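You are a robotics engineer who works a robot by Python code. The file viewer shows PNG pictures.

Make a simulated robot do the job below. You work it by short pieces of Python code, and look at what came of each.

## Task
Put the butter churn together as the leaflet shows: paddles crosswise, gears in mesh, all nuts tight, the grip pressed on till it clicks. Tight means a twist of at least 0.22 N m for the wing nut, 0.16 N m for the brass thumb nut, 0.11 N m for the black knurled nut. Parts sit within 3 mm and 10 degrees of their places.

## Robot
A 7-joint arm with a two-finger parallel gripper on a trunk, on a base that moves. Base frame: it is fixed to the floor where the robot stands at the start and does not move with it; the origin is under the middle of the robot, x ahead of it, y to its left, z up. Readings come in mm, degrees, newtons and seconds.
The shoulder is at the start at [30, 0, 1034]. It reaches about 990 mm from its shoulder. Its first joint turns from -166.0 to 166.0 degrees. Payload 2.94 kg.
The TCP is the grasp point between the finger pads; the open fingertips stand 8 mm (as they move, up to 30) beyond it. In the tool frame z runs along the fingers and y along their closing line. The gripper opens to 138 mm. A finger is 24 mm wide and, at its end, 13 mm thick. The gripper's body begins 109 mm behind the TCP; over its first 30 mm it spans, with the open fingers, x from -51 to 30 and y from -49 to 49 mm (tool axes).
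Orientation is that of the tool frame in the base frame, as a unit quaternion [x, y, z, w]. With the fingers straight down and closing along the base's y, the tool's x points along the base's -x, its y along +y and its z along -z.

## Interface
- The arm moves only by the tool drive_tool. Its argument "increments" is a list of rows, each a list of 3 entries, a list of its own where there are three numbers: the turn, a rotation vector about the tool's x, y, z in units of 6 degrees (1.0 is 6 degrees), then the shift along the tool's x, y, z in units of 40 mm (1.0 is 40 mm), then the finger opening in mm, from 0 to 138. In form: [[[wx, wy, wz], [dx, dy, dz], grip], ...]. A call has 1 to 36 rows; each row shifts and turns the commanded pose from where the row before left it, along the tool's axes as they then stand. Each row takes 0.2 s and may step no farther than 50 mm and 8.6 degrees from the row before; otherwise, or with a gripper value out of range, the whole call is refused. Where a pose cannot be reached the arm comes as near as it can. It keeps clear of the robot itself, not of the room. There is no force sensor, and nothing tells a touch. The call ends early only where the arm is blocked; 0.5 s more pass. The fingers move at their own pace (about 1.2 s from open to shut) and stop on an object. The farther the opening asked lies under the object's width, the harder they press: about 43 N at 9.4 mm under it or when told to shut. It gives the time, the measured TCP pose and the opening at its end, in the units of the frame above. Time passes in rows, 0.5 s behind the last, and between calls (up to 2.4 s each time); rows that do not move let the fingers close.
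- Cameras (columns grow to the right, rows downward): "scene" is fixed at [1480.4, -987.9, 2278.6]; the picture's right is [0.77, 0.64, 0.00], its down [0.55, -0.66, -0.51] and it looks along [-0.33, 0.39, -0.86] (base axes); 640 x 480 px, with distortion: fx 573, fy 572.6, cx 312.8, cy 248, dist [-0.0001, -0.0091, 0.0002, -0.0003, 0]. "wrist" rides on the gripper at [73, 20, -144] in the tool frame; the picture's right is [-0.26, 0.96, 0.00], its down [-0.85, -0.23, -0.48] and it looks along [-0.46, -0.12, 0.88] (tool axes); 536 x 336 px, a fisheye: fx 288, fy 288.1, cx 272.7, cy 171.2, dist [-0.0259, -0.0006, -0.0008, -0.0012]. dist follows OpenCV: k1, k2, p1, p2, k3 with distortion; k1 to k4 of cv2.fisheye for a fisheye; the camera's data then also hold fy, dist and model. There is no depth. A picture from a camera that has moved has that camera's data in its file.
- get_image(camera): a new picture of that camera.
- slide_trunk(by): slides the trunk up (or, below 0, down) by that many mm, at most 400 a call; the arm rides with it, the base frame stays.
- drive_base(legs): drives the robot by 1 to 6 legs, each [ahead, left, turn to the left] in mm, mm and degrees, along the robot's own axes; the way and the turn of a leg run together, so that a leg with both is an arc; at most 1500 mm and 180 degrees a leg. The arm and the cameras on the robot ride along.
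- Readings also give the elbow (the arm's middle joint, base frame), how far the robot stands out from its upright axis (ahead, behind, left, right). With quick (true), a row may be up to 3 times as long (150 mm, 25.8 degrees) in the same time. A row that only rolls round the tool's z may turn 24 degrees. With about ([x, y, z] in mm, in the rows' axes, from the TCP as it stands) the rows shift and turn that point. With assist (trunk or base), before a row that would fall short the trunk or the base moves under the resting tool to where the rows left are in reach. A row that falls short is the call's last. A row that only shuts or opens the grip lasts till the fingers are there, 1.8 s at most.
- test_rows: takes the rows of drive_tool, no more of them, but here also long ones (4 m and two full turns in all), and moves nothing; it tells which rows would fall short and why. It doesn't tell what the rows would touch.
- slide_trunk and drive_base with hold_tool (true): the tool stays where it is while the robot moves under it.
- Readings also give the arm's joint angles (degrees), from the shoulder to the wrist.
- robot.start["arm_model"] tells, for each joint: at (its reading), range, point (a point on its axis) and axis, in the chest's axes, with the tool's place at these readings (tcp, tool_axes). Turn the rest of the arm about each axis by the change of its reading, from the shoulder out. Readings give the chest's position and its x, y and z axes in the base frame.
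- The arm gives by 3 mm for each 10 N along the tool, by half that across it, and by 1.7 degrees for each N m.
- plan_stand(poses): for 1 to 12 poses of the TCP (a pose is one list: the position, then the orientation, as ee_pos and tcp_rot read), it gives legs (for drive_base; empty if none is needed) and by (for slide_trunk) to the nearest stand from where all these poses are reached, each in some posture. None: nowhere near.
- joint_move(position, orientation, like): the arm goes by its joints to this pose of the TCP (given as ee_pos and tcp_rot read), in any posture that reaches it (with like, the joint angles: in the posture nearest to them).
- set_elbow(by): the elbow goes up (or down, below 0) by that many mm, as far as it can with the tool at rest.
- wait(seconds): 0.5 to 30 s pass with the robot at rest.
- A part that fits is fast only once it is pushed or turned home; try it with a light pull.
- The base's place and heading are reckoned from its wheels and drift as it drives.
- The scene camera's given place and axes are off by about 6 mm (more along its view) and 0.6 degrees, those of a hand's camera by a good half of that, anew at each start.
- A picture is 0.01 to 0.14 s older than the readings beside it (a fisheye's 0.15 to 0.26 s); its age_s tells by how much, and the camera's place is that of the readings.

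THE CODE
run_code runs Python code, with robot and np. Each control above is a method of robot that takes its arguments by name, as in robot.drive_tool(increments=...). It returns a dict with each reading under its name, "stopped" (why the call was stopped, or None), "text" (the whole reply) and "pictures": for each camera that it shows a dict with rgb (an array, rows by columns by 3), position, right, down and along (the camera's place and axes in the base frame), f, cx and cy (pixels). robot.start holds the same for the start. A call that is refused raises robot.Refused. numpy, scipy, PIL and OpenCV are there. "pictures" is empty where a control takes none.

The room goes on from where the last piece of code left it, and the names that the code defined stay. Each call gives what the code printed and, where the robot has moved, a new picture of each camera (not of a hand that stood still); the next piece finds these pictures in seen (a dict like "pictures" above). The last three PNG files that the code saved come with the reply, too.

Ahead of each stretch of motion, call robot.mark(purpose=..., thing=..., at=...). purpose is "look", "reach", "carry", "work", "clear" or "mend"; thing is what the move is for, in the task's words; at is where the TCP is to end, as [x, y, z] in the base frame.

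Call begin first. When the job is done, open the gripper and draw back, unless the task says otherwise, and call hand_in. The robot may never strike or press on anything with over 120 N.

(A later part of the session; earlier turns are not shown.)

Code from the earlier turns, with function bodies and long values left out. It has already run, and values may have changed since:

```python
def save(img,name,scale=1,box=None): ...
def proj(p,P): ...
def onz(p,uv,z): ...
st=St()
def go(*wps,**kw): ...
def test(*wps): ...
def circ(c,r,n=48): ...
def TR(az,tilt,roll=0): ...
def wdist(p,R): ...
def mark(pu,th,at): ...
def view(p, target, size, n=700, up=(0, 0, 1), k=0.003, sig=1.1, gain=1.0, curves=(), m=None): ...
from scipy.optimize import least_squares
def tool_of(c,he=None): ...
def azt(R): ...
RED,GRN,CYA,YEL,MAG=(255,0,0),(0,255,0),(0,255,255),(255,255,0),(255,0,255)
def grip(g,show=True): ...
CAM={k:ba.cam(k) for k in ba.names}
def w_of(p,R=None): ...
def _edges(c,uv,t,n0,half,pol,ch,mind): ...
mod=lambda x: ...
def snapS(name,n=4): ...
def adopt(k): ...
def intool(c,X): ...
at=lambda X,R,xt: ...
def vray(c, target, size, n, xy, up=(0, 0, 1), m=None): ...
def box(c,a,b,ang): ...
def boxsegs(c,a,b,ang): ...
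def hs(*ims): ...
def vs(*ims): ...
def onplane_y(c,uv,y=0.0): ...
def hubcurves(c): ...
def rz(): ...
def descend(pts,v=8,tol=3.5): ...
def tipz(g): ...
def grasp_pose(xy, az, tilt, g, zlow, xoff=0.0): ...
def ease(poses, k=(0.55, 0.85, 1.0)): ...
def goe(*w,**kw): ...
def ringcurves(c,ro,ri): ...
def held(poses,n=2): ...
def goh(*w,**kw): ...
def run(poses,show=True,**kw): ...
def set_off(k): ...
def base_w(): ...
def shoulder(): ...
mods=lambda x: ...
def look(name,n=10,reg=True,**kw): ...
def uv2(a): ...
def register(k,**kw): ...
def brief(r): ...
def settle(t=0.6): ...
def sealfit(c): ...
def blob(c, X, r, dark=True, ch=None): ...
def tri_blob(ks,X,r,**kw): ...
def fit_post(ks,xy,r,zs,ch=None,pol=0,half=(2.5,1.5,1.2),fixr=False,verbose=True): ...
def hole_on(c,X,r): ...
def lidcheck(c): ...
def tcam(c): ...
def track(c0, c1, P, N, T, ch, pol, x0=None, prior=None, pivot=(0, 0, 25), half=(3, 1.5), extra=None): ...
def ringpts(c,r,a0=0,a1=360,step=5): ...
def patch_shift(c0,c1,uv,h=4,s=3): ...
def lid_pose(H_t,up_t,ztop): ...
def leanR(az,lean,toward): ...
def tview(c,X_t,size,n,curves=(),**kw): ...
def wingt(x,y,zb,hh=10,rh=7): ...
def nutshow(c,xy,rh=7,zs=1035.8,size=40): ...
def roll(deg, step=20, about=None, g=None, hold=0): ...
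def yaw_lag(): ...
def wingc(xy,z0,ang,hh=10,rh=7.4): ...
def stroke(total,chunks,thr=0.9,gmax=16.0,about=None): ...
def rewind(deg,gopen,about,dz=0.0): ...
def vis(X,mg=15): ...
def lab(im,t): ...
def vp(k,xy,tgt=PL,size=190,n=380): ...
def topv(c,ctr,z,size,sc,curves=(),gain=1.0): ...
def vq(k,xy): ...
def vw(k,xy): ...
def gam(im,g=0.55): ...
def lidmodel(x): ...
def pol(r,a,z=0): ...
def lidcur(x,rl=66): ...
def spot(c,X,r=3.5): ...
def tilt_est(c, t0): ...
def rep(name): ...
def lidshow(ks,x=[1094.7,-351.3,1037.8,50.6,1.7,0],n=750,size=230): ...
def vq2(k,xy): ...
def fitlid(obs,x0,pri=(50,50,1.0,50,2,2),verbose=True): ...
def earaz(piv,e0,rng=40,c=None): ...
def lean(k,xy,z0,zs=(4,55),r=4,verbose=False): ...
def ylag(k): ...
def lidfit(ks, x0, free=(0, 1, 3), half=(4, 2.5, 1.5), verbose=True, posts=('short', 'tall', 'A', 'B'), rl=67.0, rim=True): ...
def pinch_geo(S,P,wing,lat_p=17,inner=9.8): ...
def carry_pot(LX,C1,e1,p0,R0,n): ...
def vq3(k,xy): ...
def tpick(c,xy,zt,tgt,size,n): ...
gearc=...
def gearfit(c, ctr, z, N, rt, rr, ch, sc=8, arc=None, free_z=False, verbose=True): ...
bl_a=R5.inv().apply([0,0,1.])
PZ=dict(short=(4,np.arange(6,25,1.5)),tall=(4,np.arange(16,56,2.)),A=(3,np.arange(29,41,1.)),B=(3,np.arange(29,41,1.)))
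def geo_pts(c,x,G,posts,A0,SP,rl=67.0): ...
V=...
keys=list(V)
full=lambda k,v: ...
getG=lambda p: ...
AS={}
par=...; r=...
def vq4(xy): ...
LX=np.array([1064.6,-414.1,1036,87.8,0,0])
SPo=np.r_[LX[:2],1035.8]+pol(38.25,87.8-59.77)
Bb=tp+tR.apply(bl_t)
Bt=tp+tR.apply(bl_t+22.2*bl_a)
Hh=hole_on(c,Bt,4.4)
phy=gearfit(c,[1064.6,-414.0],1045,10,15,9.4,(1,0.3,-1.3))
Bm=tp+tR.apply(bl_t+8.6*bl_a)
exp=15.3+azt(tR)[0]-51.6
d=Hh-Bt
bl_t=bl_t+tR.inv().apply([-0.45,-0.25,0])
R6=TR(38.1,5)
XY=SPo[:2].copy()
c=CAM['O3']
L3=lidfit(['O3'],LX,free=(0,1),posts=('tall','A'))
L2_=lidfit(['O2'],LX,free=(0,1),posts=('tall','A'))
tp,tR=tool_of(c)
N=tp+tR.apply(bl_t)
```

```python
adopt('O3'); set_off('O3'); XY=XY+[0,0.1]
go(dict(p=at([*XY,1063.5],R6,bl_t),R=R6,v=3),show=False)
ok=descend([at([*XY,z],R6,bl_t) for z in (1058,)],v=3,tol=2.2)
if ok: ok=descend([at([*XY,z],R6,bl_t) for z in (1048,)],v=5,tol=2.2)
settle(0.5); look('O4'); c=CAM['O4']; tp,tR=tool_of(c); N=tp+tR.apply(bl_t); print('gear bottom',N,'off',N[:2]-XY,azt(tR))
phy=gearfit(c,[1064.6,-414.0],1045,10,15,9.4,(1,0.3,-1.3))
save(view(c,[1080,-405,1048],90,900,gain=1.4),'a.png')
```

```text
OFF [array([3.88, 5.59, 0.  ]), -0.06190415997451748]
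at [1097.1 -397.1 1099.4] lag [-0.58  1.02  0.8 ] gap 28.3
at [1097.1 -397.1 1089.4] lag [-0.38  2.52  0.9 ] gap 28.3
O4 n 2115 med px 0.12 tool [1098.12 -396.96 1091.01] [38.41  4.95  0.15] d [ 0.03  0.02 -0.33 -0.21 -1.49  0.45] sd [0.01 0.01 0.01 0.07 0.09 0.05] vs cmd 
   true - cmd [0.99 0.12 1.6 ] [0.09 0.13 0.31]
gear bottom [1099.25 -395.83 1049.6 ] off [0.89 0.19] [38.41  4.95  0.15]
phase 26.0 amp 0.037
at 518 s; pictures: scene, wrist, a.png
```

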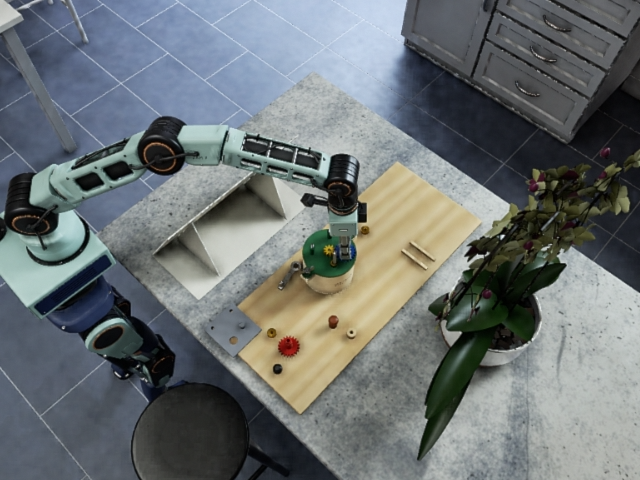

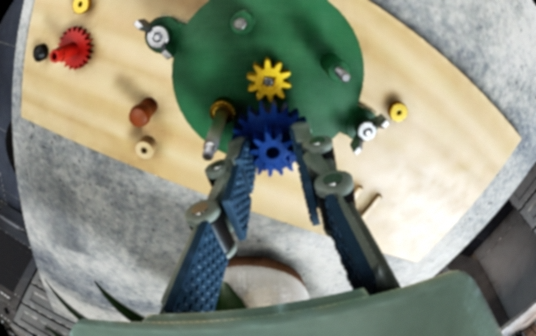

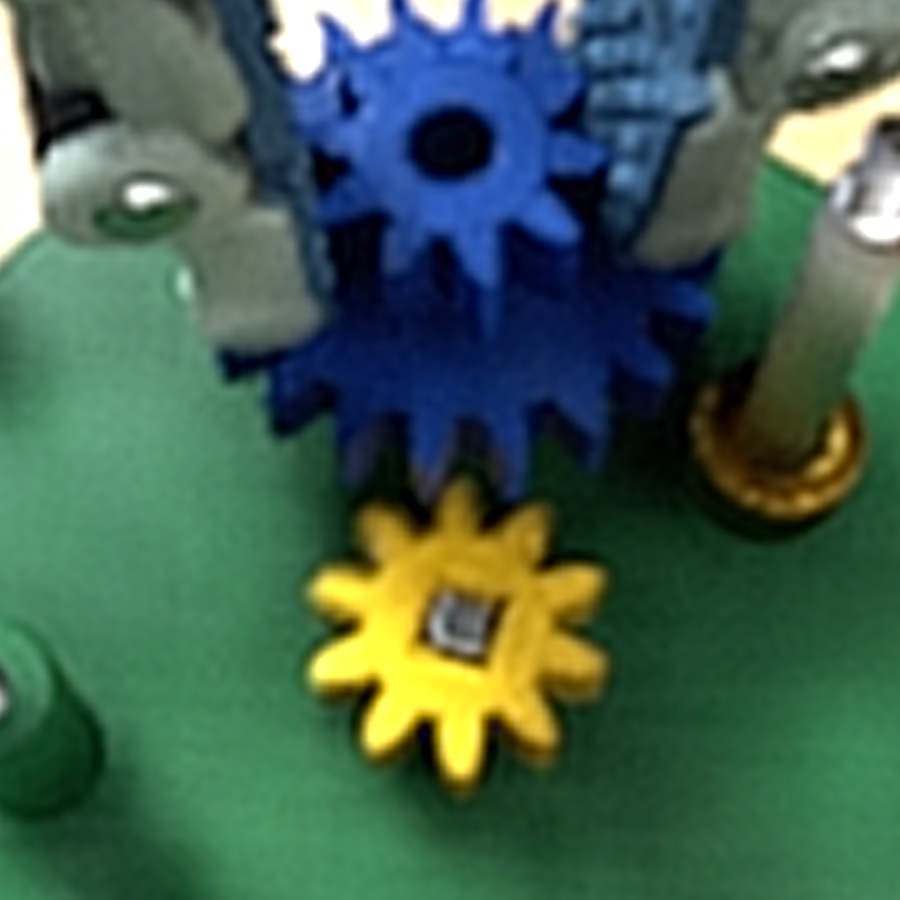

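```python
adopt('O4'); XY=XY+[0.4,0.1]; R6=TR(37.6,5)
go(dict(p=at([*XY,1047.5],R6,bl_t),R=R6,v=3),show=False)
ok=descend([at([*XY,z],R6,bl_t) for z in (1041.5,1035.3)],v=3.2,tol=2.6)
settle(0.5); look('O5'); c=CAM['O5']; tp,tR=tool_of(c); N=tp+tR.apply(bl_t); print('gear bottom',N,'off',N[:2]-XY,azt(tR))
phy=gearfit(c,[1064.6,-414.0],1045,10,15,9.4,(1,0.3,-1.3))
Bt=tp+tR.apply(bl_t+22.2*bl_a); print('slip',hole_on(c,Bt,4.4)-Bt)
save(view(c,[1080,-405,1048],90,900,gain=1.4),'a.png')
RT=tri_blob(['C1','A3','J2','B2','K17','N3','L6'],[1128,-637,973],4.2)
ims=[lab(topv(CAM[k],RT,RT[2],30,13,[(circ(RT,4.5),GRN)],gain=1.3),k) for k in ['C1','J2','K17','N3']]
ims2=[lab(topv(CAM[k],RT,935.3,65,6,[(circ(RT,27.5),GRN)],gain=1.3),k) for k in ['C1','J2','K17','N3']]
save(vs(hs(*ims),hs(*ims2)),'b.png')
for k in ['C1','J2','K17','N3','O1']:
    print(k,end=' '); gearfit(CAM[k],RT,935.3,20,27.3,22,(1,-1.3,0.3),arc=None)
```

```text
at [1097.5 -397.  1082.9] lag [-0.37  1.31 -0.9 ] gap 28.3
at [1097.5 -397.  1076.7] lag [0.13 0.81 1.5 ] gap 28.3
O5 n 1943 med px 0.12 tool [1097.4  -397.61 1077.39] [37.43  5.12 -0.07] d [ 0.08 -0.14 -0.31 -0.25 -0.46  1.06] sd [0.01 0.01 0.01 0.07 0.09 0.06] vs cmd 
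   true - cmd [-0.12 -0.64  0.68] [ 0.02 -0.13 -0.17]
gear bottom [1098.74 -396.55 1035.99] off [-0.02 -0.63] [37.43  5.12 -0.07]
phase 21.8 amp 0.064
slip [-1.56  0.03  0.  ]
[1125.91 -636.43  973.64] [0.42 0.85 0.1  0.2  0.41 0.5  0.2 ]
C1 phase 16.0 amp 0.039
J2 phase 9.0 amp 0.019
K17 phase 0.7 amp 0.128
N3 phase 8.5 amp 0.075
O1 phase 8.2 amp 0.029
at 529 s; pictures: scene, wrist, a.png, b.png
```

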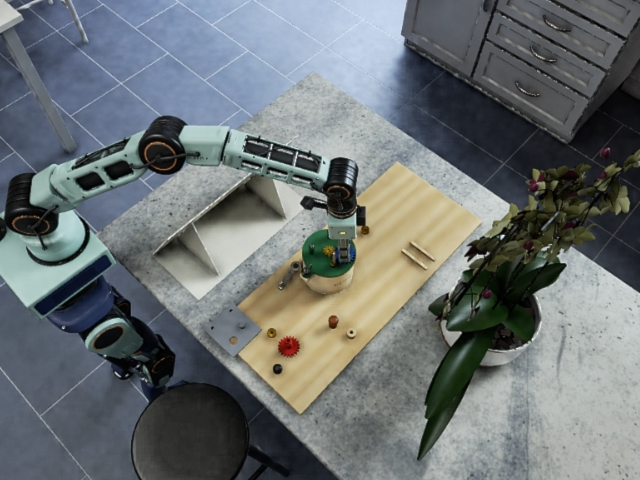

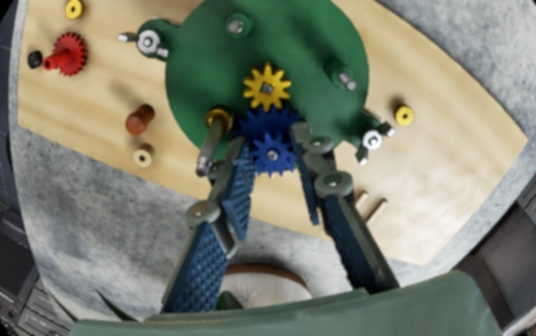

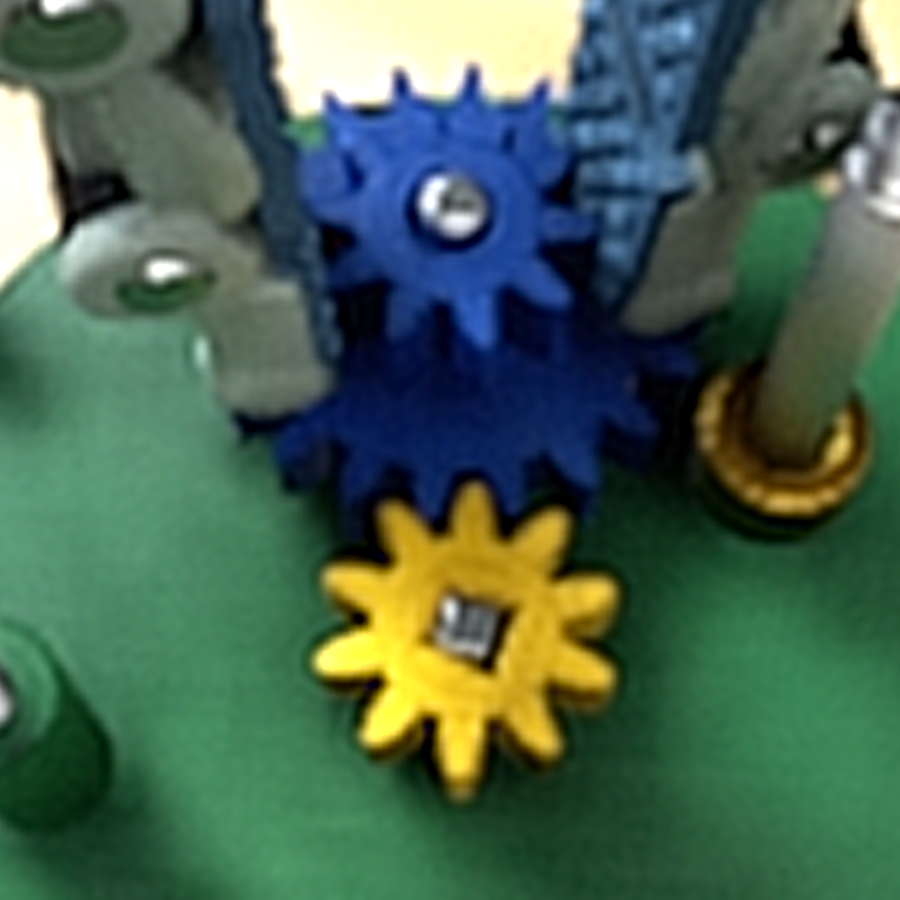

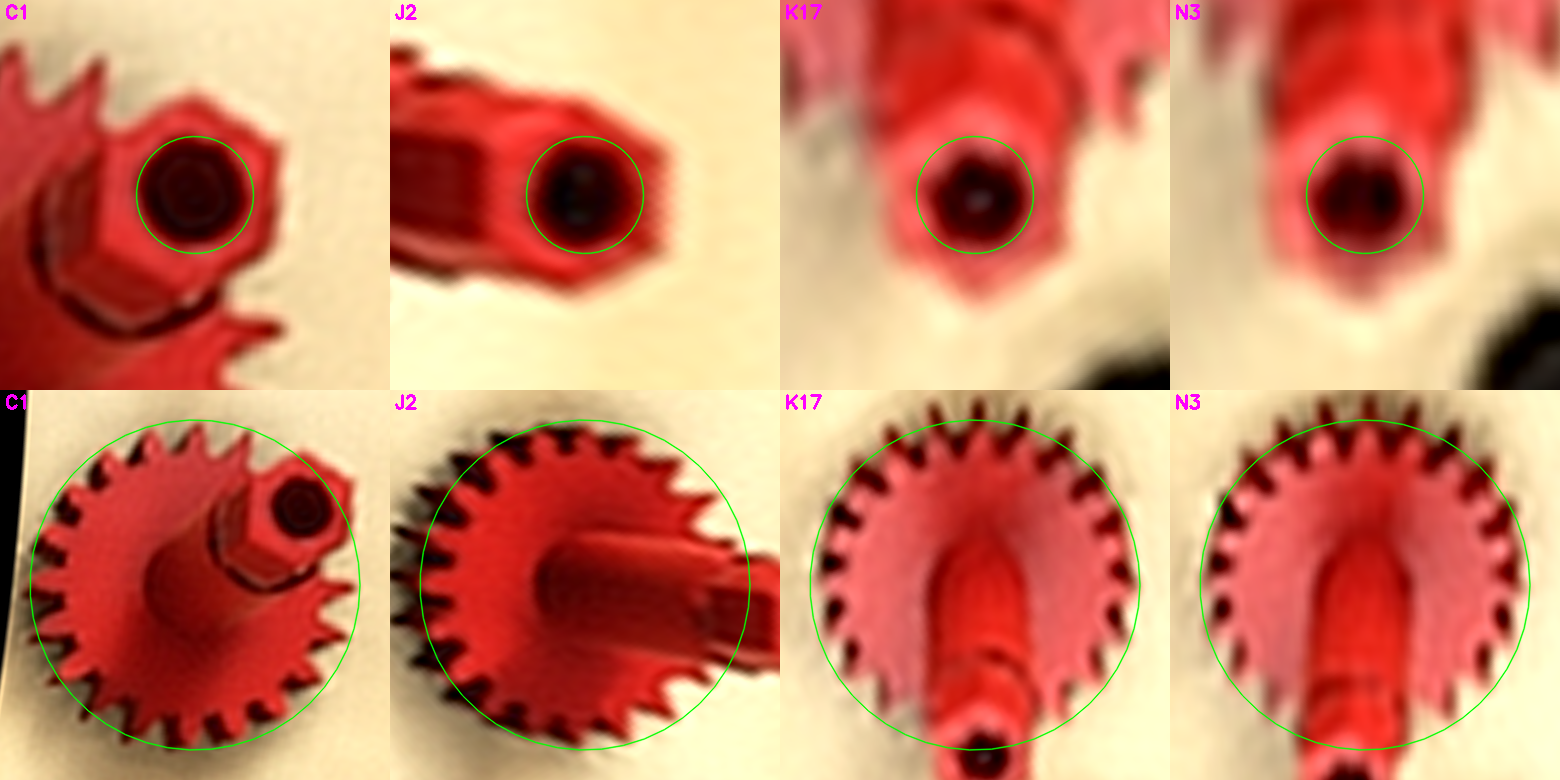

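```python
adopt('O5'); p0=st.p.copy(); R7=TR(30,0); RXY=RT[:2].copy(); G=np.r_[RXY,974.0]; H=G+[0,0,38]
mark('clear','blue gear',p0+[0,0,68])
w=[dict(p=p0,R=R6,g=38,n=1),dict(p=p0+[0,0,2],n=1),dict(p=p0+[0,1,68],v=34),dict(p=[1104,-490,1140],R=TR(33,2),g=32),dict(p=H+[-2,8,22],R=R7),dict(p=H,v=22)]
if test(*w):
    go(*w[:3],show=False); mark('reach','red gear',G); go(*w[3:]); settle(0.5); look('P1'); c=CAM['P1']; print(tool_of(c)[0],azt(tool_of(c)[1]),st.gap)
    Hh=hole_on(c,RT,4.4); print(Hh)
    snapS('S23'); print(lidfit(['S23'],LX))
    save(hs(topv(c,RT,935.3,64,11,[(gearc(RT,0,20,27.3,22,16.5),GRN)],gain=1.3),topv(c,RT,RT[2],32,22,[(circ(RT,4.5),GRN),(circ(RT,7.7,7)@np.eye(3),CYA)],gain=1.3)),'a.png')
    save(lidshow(['S23'],LX,n=700),'b.png')
```

```text
every row is in reach
t 534.2 pos [1127.  -633.4 1009.2] err [ 1.1  3.  -2.8] rot err [-0.06  0.22  0.21] gap 32.1 J [50.3, 50.0, -25.5, 77.0, 22.9, 58.1, -24.3] stop None
P1 n 273 med px 0.15 tool [1126.69 -634.14 1009.38] [29.99  0.1  -0.04] d [ 0.14 -0.14 -0.39 -0.85 -0.95  1.17] sd [0.04 0.12 0.04 0.26 0.21 0.5 ] vs cmd 
   true - cmd [ 0.78  2.29 -2.62] [ 0.02 -0.11 -0.01]
[1126.69 -634.14 1009.38] [29.99  0.1  -0.04] 32.1
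[1125.92 -636.07  973.64]
lid [1064.69 -414.51 1036.     88.09    0.      0.  ] n 92 res 0.23
[1064.69 -414.51 1036.     88.09    0.      0.  ]
at 544 s; pictures: scene, wrist, a.png, b.png
```

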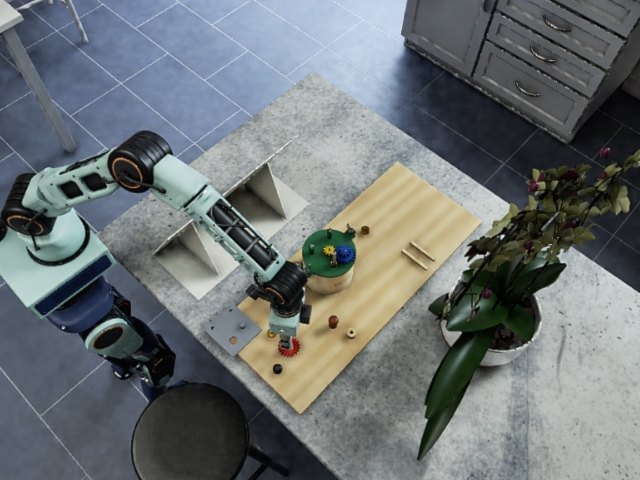

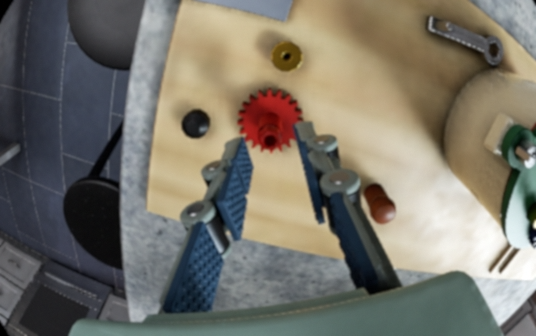

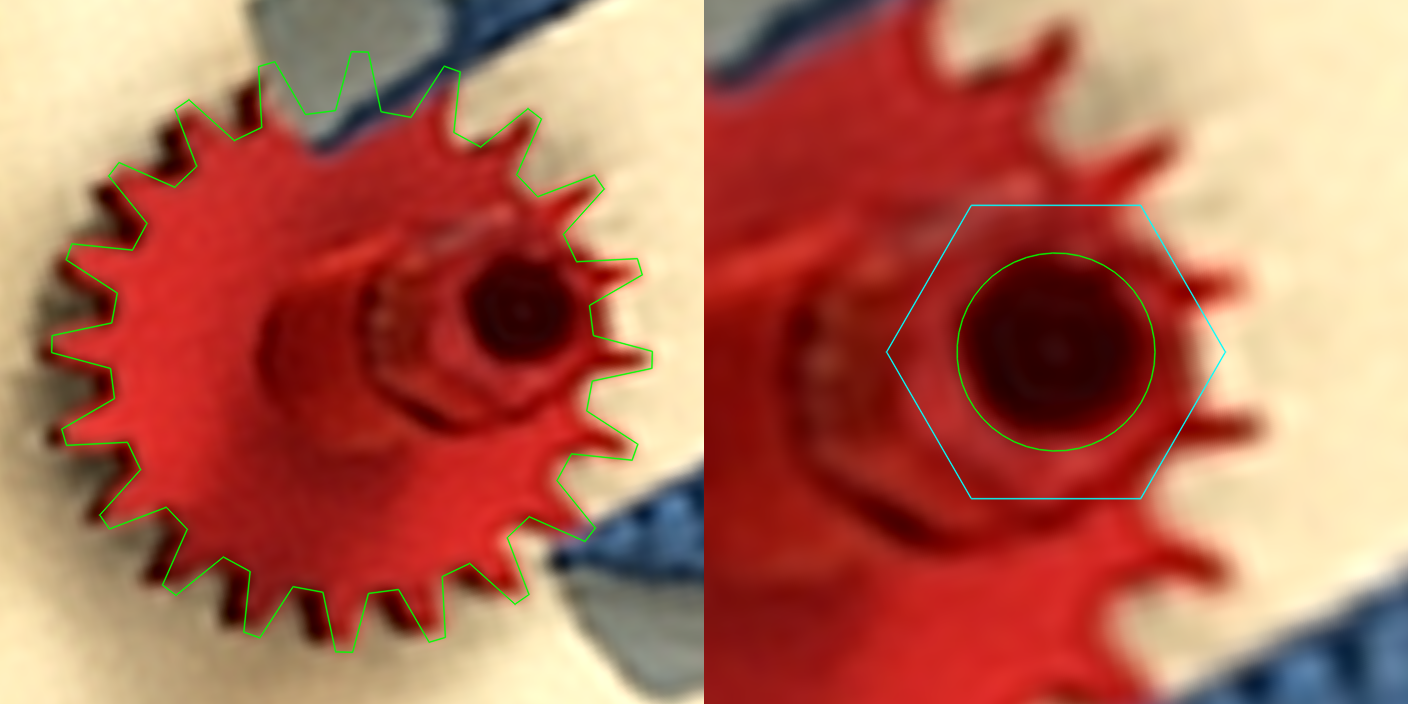

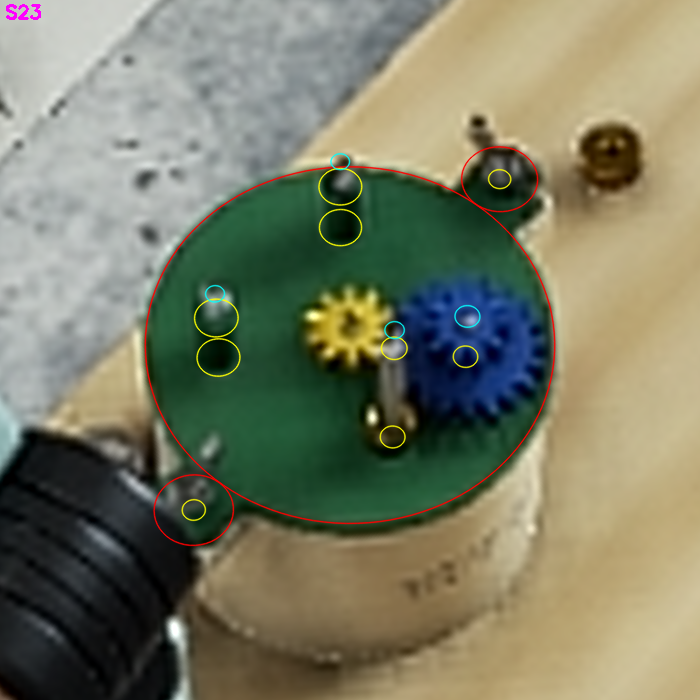

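```python
adopt('P1'); G=np.array([1125.9,-636.3,974.0])
go(dict(p=G+[0,0,8],R=R7,v=28),dict(p=G,v=8),show=False); print(w_of(st.mp)-st.p); grip(0)
rd_t=np.array([0,0,47.2]); TP=np.r_[LX[:2],1035.8]+pol(38.24,87.8-119.68); R8=TR(27.7,0)
H=at([*TP[:2],1113],R8,rd_t)
w=[dict(p=G+[0,0,25],v=25),dict(p=[1112,-560,1130],R=R8),dict(p=H+[0,-40,10]),dict(p=H+[0,-8,4],v=33),dict(p=H,v=9)]
print(wdist(H+[0,0,5],R8))
if 12<st.gap<18 and test(*w):
    mark('carry','red gear',at([*TP[:2],1047],R8,rd_t)); go(*w); settle(0.6); look('P2'); c=CAM['P2']; print(tool_of(c)[0],azt(tool_of(c)[1]),st.gap)
    L3=lidfit(['P2'],LX,posts=('A','B'))
    save(lidshow(['P2'],L3,n=1000,size=190),'a.png')
```

```text
[ 0.19 -1.59  0.3 ]
t 549.1 pos [1126.2 -637.7  974.3] err [ 0.3 -1.4  0.3] rot err [-0.06  0.22  0.21] gap 17.6 J [51.0, 52.6, -24.4, 78.4, 23.8, 54.1, -25.2] stop None
698.1224033099486
every row is in reach
t 552.1 pos [1097.9 -434.4 1159.9] err [ 0.8 -0.1 -0.3] rot err [0.06 0.25 0.37] gap 17.6 J [40.8, 56.7, -24.9, 36.5, 20.7, 89.5, 2.5] stop None
P2 n 2022 med px 0.13 tool [1097.57 -436.47 1160.12] [27.95 -0.02  0.18] d [ 0.07 -0.18 -0.31  0.45 -1.52  0.75] sd [0.01 0.01 0.01 0.09 0.12 0.07] vs cmd 
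   true - cmd [ 0.5  -2.17 -0.08] [0.16 0.1  0.25]
[1097.57 -436.47 1160.12] [27.95 -0.02  0.18] 17.6
lid [1064.12 -415.49 1036.     86.31    0.      0.  ] n 49 res 0.10
at 558 s; pictures: scene, wrist, a.png
```

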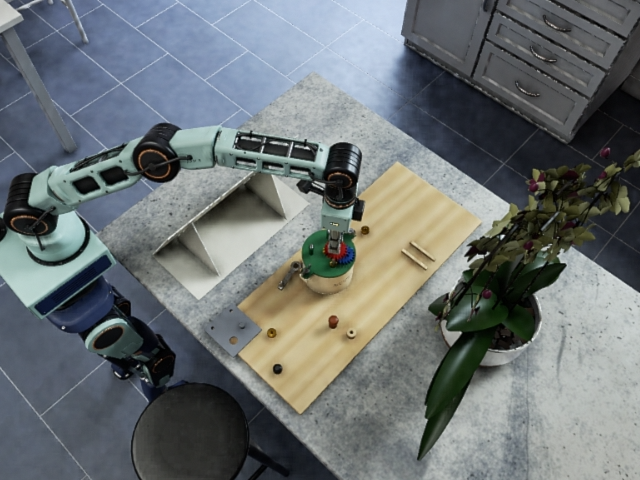

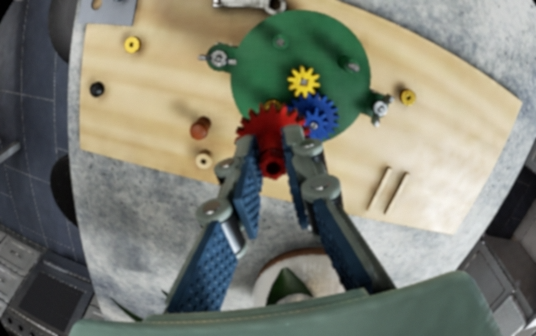

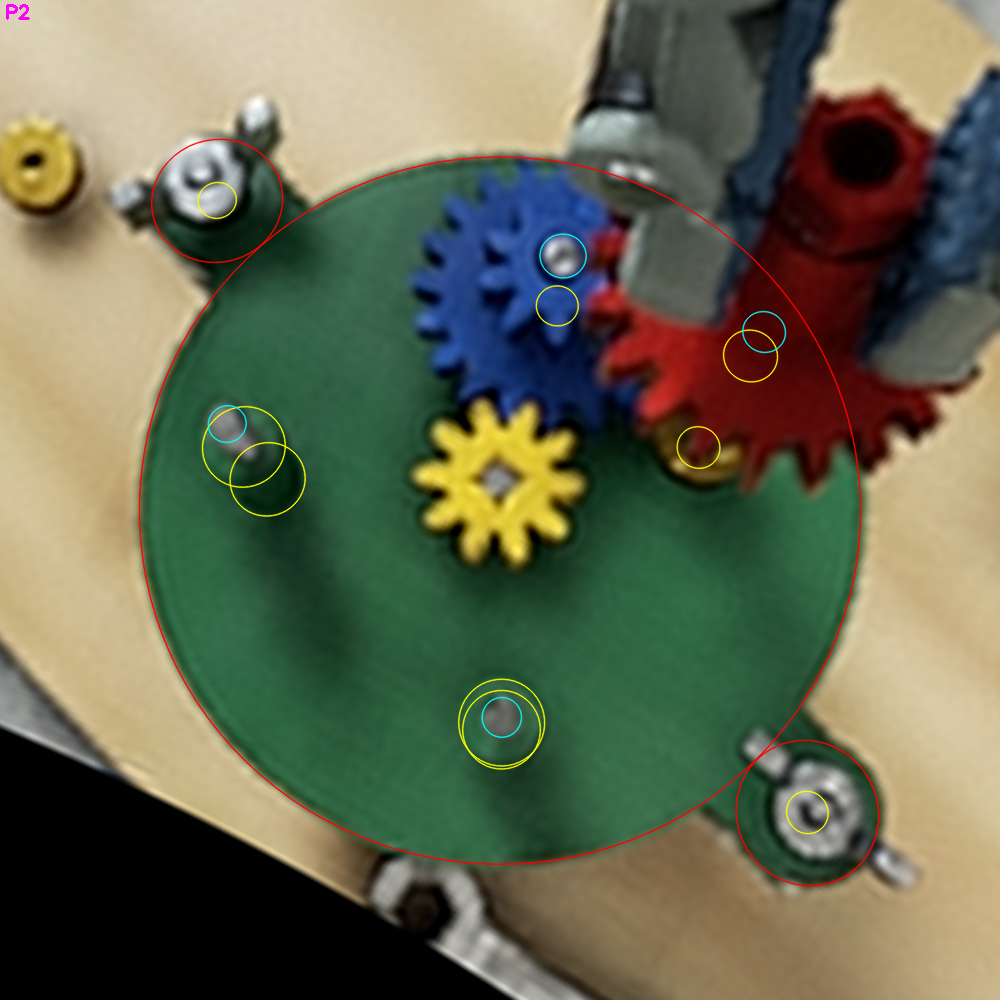

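```python
c=CAM['P2']; tp,tR=tool_of(c)
MP=dict(A=pol(43.8,43.4,41.5),B=pol(43.8,136.6,41.5),short=pol(38.25,-59.8,26.5),n1=[79.5,0,13],n2=[-79.5,0,13],shaft=[0,0,9.6],tall=pol(38.24,-119.7,70))
def ptfit(c,pts,x0,tgt,size,n):
    obs=[((c,vray(c,tgt,size,n,xy)),MP[k]) for k,xy in pts.items()]
    def f(v):
        T=lidmodel([v[0],v[1],1035.8,v[2],0,0]); return np.concatenate([proj(c,T(P))[0]-uv for (_,uv),P in obs])
    r=least_squares(f,[x0[0],x0[1],x0[3]],loss='soft_l1',f_scale=0.4); print('ptfit',np.round(r.x,2),np.round(np.linalg.norm(r.fun.reshape(-1,2),axis=1),2))
    return np.array([r.x[0],r.x[1],1035.8,r.x[2],0,0])
L4=ptfit(c,dict(A=(225,421),B=(502,718),short=(563,256),n1=(204,176),n2=(819,811),shaft=(499,480)),L3,[L3[0],L3[1],1030],190,1000)
TP=lidmodel(L4)(pol(38.24,-119.7)); print(TP)
Rt=tp+tR.apply([0,0,0.4]); Hh=hole_on(c,Rt,4.4); print('top hole in tool',intool(c,Hh))
Rm=tp+tR.apply([0,0,47.2-8.5]); exp=16.8+azt(tR)[0]-30
ph_b=gearfit(c,lidmodel(L4)(MP['short']),1044.6,20,27.3,22,(-1,0,1.)); print('exp red',exp)
SPo=lidmodel(L4)(MP['short'])
save(hs(topv(c,Rm,Rm[2],64,11,[(gearc(Rm,0,20,27.3,22,exp),GRN)],gain=1.5),topv(c,SPo,1058.2,64,11,[(gearc(SPo,0,10,15,9.4,0),RED)],gain=1.5)),'a.png')
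```

```text
ptfit [1064.33 -415.37   86.21] [0.52 0.56 0.35 0.84 0.32 0.3 ]
[1096.22 -436.47 1035.8 ]
top hole in tool [-0.99  0.46  0.4 ]
phase 3.6 amp 0.022
exp red 14.75
at 558 s; pictures: a.png
```

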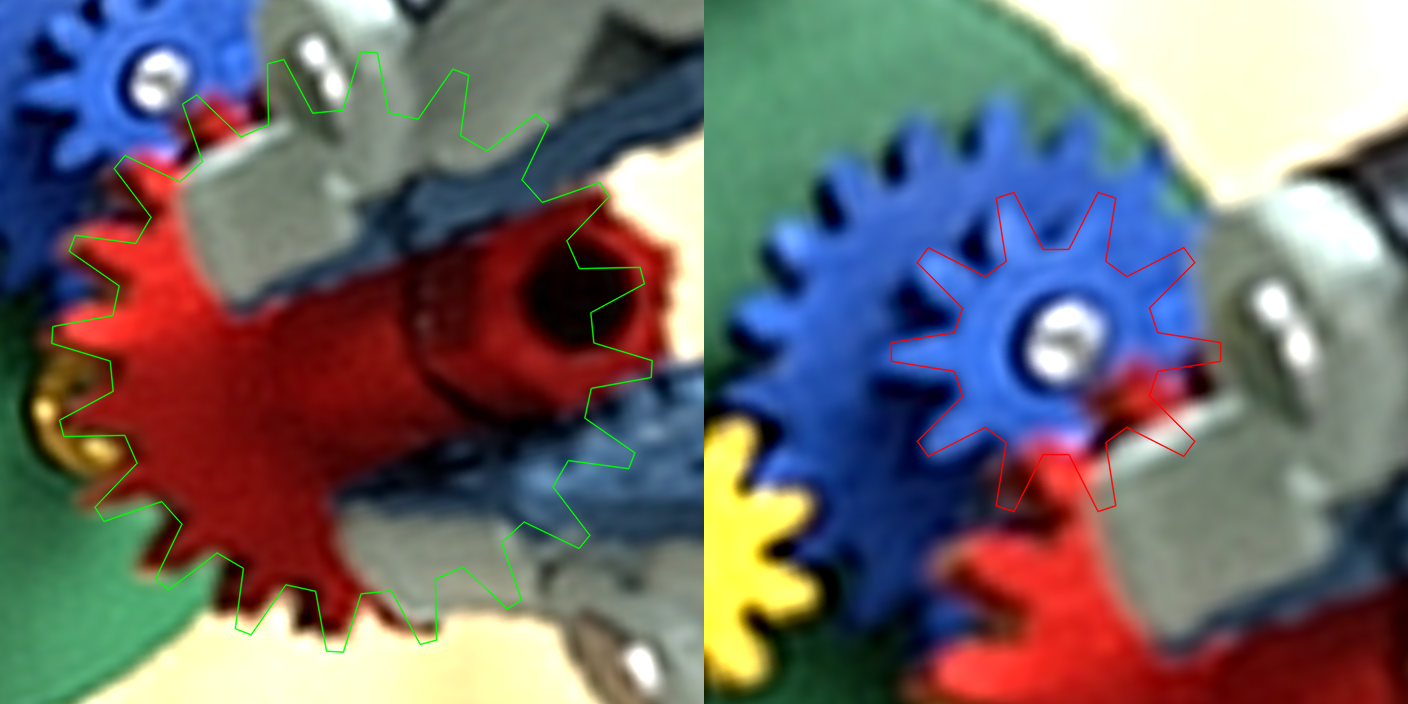

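```python
adopt('P2'); set_off('P2'); LX=L4.copy(); rd_t=np.array([-0.9,0.5,47.2]); R8=TR(25.0,0); XY=TP[:2].copy()
go(dict(p=at([*XY,1108.5],R8,rd_t),R=R8,v=3),show=False)
ok=descend([at([*XY,z],R8,rd_t) for z in (1103,1097.5)],v=3,tol=2.2)
settle(0.5); look('P3'); c=CAM['P3']; tp,tR=tool_of(c); N=tp+tR.apply(rd_t); print('gear bottom',N,'off',N[:2]-XY,azt(tR))
L3b=lidfit(['P3'],L3,posts=('A','B')); print(L3b-L3)
save(lidshow(['P3'],LX,n=900,size=190),'a.png')
```

```text
OFF [array([4.37, 4.04, 0.  ]), -0.09421333586367425]
at [1095.6 -437.3 1150.2] lag [-0.26  0.72  0.7 ] gap 17.6
at [1095.6 -437.3 1144.7] lag [-1.46 -0.97 -1.3 ] gap 17.6
P3 n 1823 med px 0.13 tool [1095.05 -436.97 1144.74] [25.1  -0.11  0.19] d [ 0.11 -0.08 -0.16 -0.59  0.56  0.07] sd [0.01 0.02 0.01 0.09 0.12 0.07] vs cmd 
   true - cmd [-0.57  0.33  0.04] [0.13 0.18 0.1 ]
gear bottom [1095.51 -436.03 1097.54] off [-0.71  0.44] [25.1  -0.11  0.19]
lid [1064.19 -415.48 1036.     86.47    0.      0.  ] n 46 res 0.19
[0.06 0.02 0.   0.17 0.   0.  ]
at 570 s; pictures: scene, wrist, a.png
```

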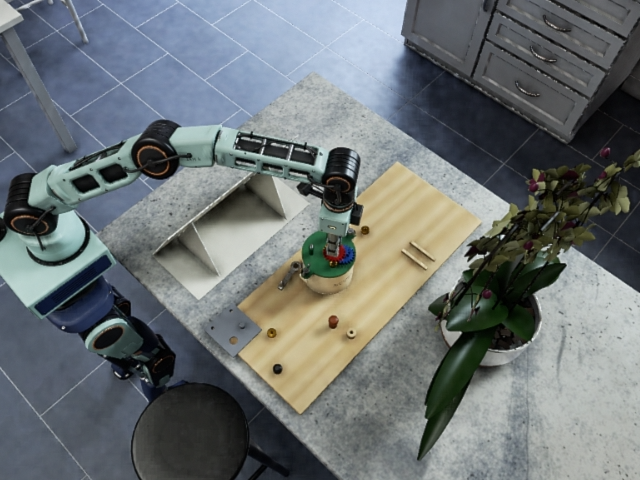

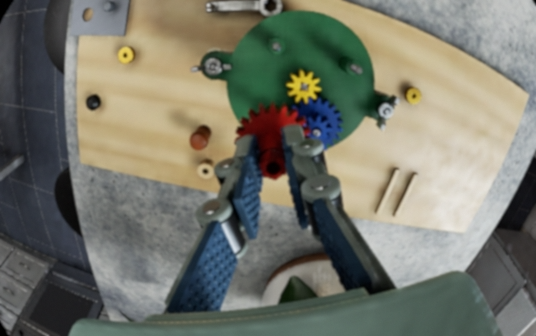

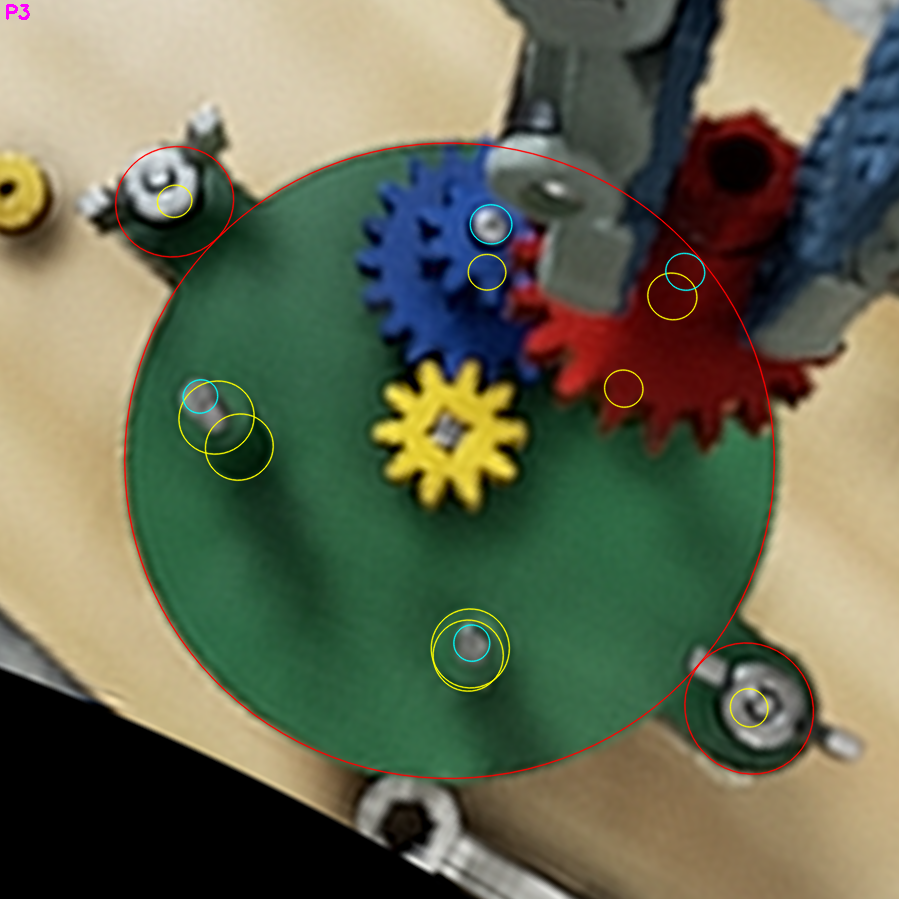

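```python
adopt('P3'); XY=XY+[0.1,0.1]
go(dict(p=at([*XY,1096],R8,rd_t),R=R8,v=3),show=False)
ok=descend([at([*XY,z],R8,rd_t) for z in (1090,)],v=3,tol=2.3)
if ok: ok=descend([at([*XY,z],R8,rd_t) for z in (1076,1061)],v=7.5,tol=2.5)
settle(0.5); look('P4'); c=CAM['P4']; tp,tR=tool_of(c); N=tp+tR.apply(rd_t); print('gear bottom',N,'off',N[:2]-XY,azt(tR))
L3b=lidfit(['P4'],L3,posts=('A','B')); print(L3b-L3)
save(view(c,[1088,-418,1055],90,900,gain=1.4),'a.png')
```

```text
at [1095.7 -437.2 1137.2] lag [-0.36 -0.28 -0.3 ] gap 17.6
at [1095.7 -437.2 1123.2] lag [ 0.04  0.32 -0.3 ] gap 17.6
at [1095.7 -437.2 1108.2] lag [-0.87 -1.27  0.6 ] gap 17.6
P4 n 1502 med px 0.13 tool [1095.16 -438.24 1108.62] [24.56 -0.03 -0.36] d [ 0.13 -0.13 -0.28  0.18  0.25 -0.67] sd [0.01 0.02 0.01 0.09 0.12 0.09] vs cmd 
   true - cmd [-0.56 -1.04  0.42] [-0.34 -0.13 -0.44]
gear bottom [1095.87 -437.69 1061.42] off [-0.45 -1.32] [24.56 -0.03 -0.36]
lid [1064.32 -417.59 1036.     86.7     0.      0.  ] n 49 res 0.18
[ 0.2  -2.09  0.    0.39  0.    0.  ]
at 582 s; pictures: scene, wrist, a.png
```

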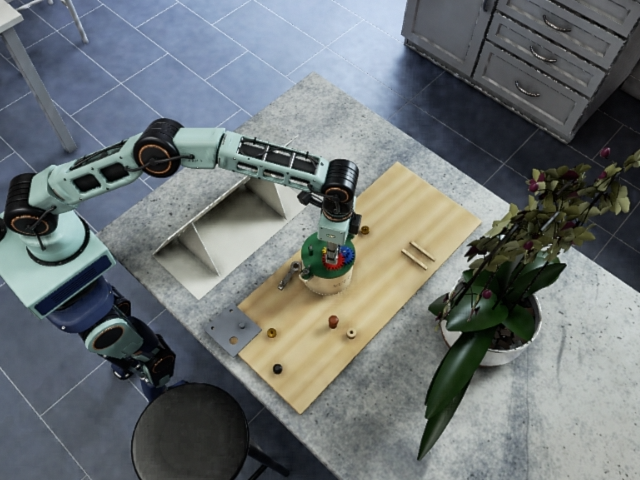

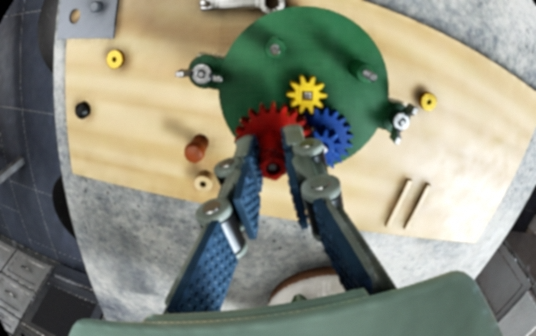

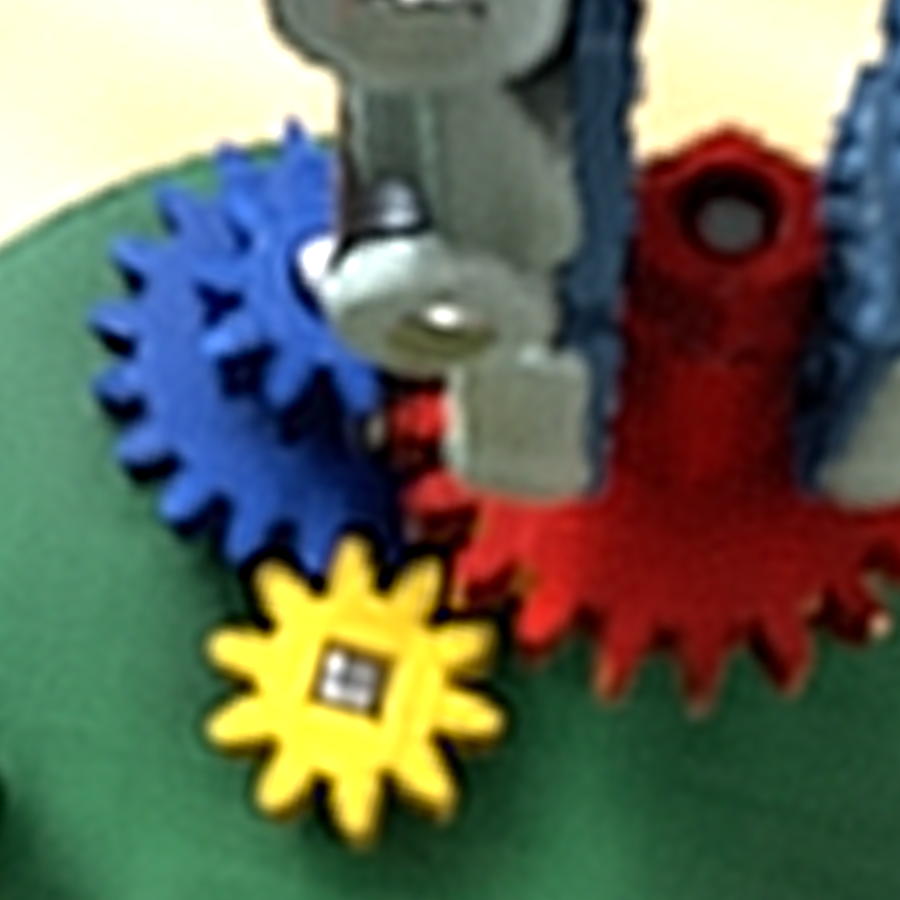

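```python
adopt('P4'); XY=N[:2]+[0.2,-0.3]; R8=TR(25.0,0)
ok=descend([at([*XY,z],R8,rd_t) for z in (1054.5,)],v=3.5,tol=2.2) if go(dict(p=at([*XY,1060],R8,rd_t),R=R8,v=3),show=False) else 0
if ok: ok=descend([at([*XY,z],R8,rd_t) for z in (1046.2,)],v=3,tol=4)
settle(0.5); look('P5'); c=CAM['P5']; tp,tR=tool_of(c); N=tp+tR.apply(rd_t); print('gear bottom',N,'off',N[:2]-XY,azt(tR))
L3b=lidfit(['P5'],L3b,posts=('A','B'))
Rt=tp+tR.apply([-1,0.5,0.4])
save(view(c,[1088,-418,1055],90,900,gain=1.4),'a.png')
```

```text
at [1095.5 -438.8 1101.7] lag [-0.22 -0.45 -0.4 ] gap 17.1
at [1095.5 -438.8 1093.4] lag [-0.52 -0.15  4.5 ] gap 17.1
BLOCKED?
P5 n 1419 med px 0.12 tool [1095.   -438.35 1097.19] [25.1   0.3  -0.06] d [ 0.17 -0.24 -0.37 -0.27  1.06  0.14] sd [0.01 0.02 0.01 0.09 0.12 0.09] vs cmd 
   true - cmd [-0.47  0.48  3.79] [ 0.07 -0.3   0.1 ]
gear bottom [1095.85 -437.46 1050.  ] off [-0.22  0.54] [25.1   0.3  -0.06]
lid [1064.6  -417.24 1036.     86.99    0.      0.  ] n 52 res 0.15
at 594 s; pictures: scene, wrist, a.png
```

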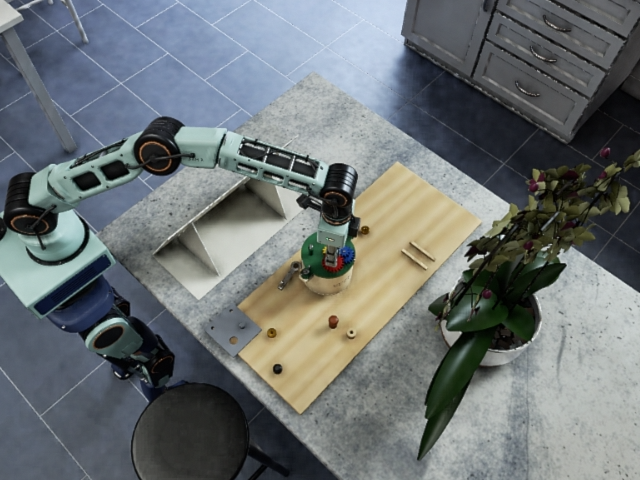

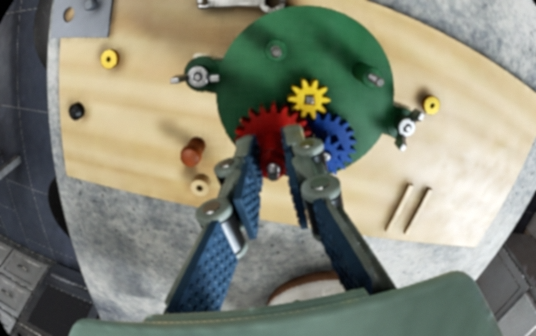

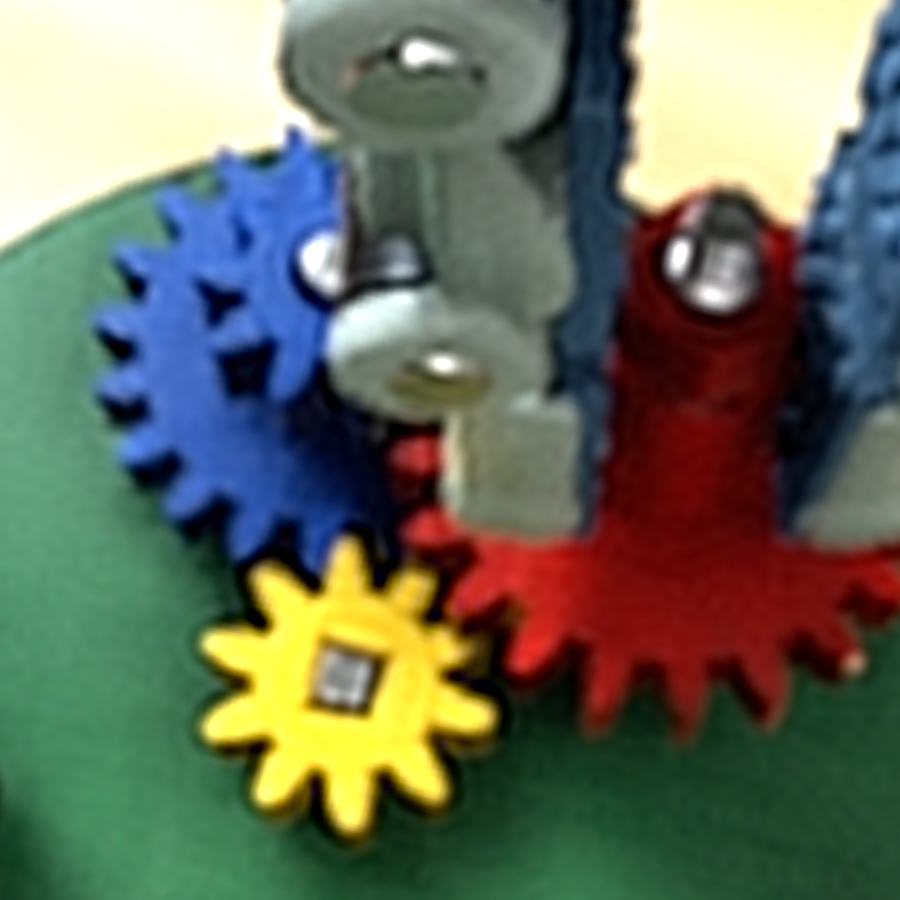

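```python
mark('work','red gear',st.p)
ph0=gearfit(c,L3b,1045.5,10,15,9.4,(1,0.3,-1.3))
roll(8,4,about=[rd_t[0],rd_t[1],0]); settle(0.5); look('P6'); c=CAM['P6']; tp,tR=tool_of(c); N=tp+tR.apply(rd_t); print('gear bottom',N,azt(tR))
L3b=lidfit(['P6'],L3b,posts=('A','B')); ph1=gearfit(c,L3b,1045.5,10,15,9.4,(1,0.3,-1.3))
save(hs(*[view(CAM[k],[1088,-420,1055],90,750,gain=1.4) for k in ['P5','P6']]),'a.png')
save(hs(*[gam(tview(CAM[k],[0,0,10],50,500),0.7) for k in ['P3','P5','P6']]),'b.png')
```

```text
phase 23.3 amp 0.026
P6 n 1212 med px 0.13 tool [1095.   -438.07 1095.07] [17.38  0.16 -0.14] d [ 0.05 -0.19 -0.29  0.76  0.44 -0.44] sd [0.02 0.03 0.01 0.12 0.16 0.17] vs cmd 
   true - cmd [-0.36  0.66  1.67] [-0.08 -0.2   0.38]
gear bottom [1095.87 -437.39 1047.87] [17.38  0.16 -0.14]
lid [1064.13 -417.45 1036.     86.38    0.      0.  ] n 51 res 0.19
phase 25.3 amp 0.024
at 601 s; pictures: scene, wrist, a.png, b.png
```

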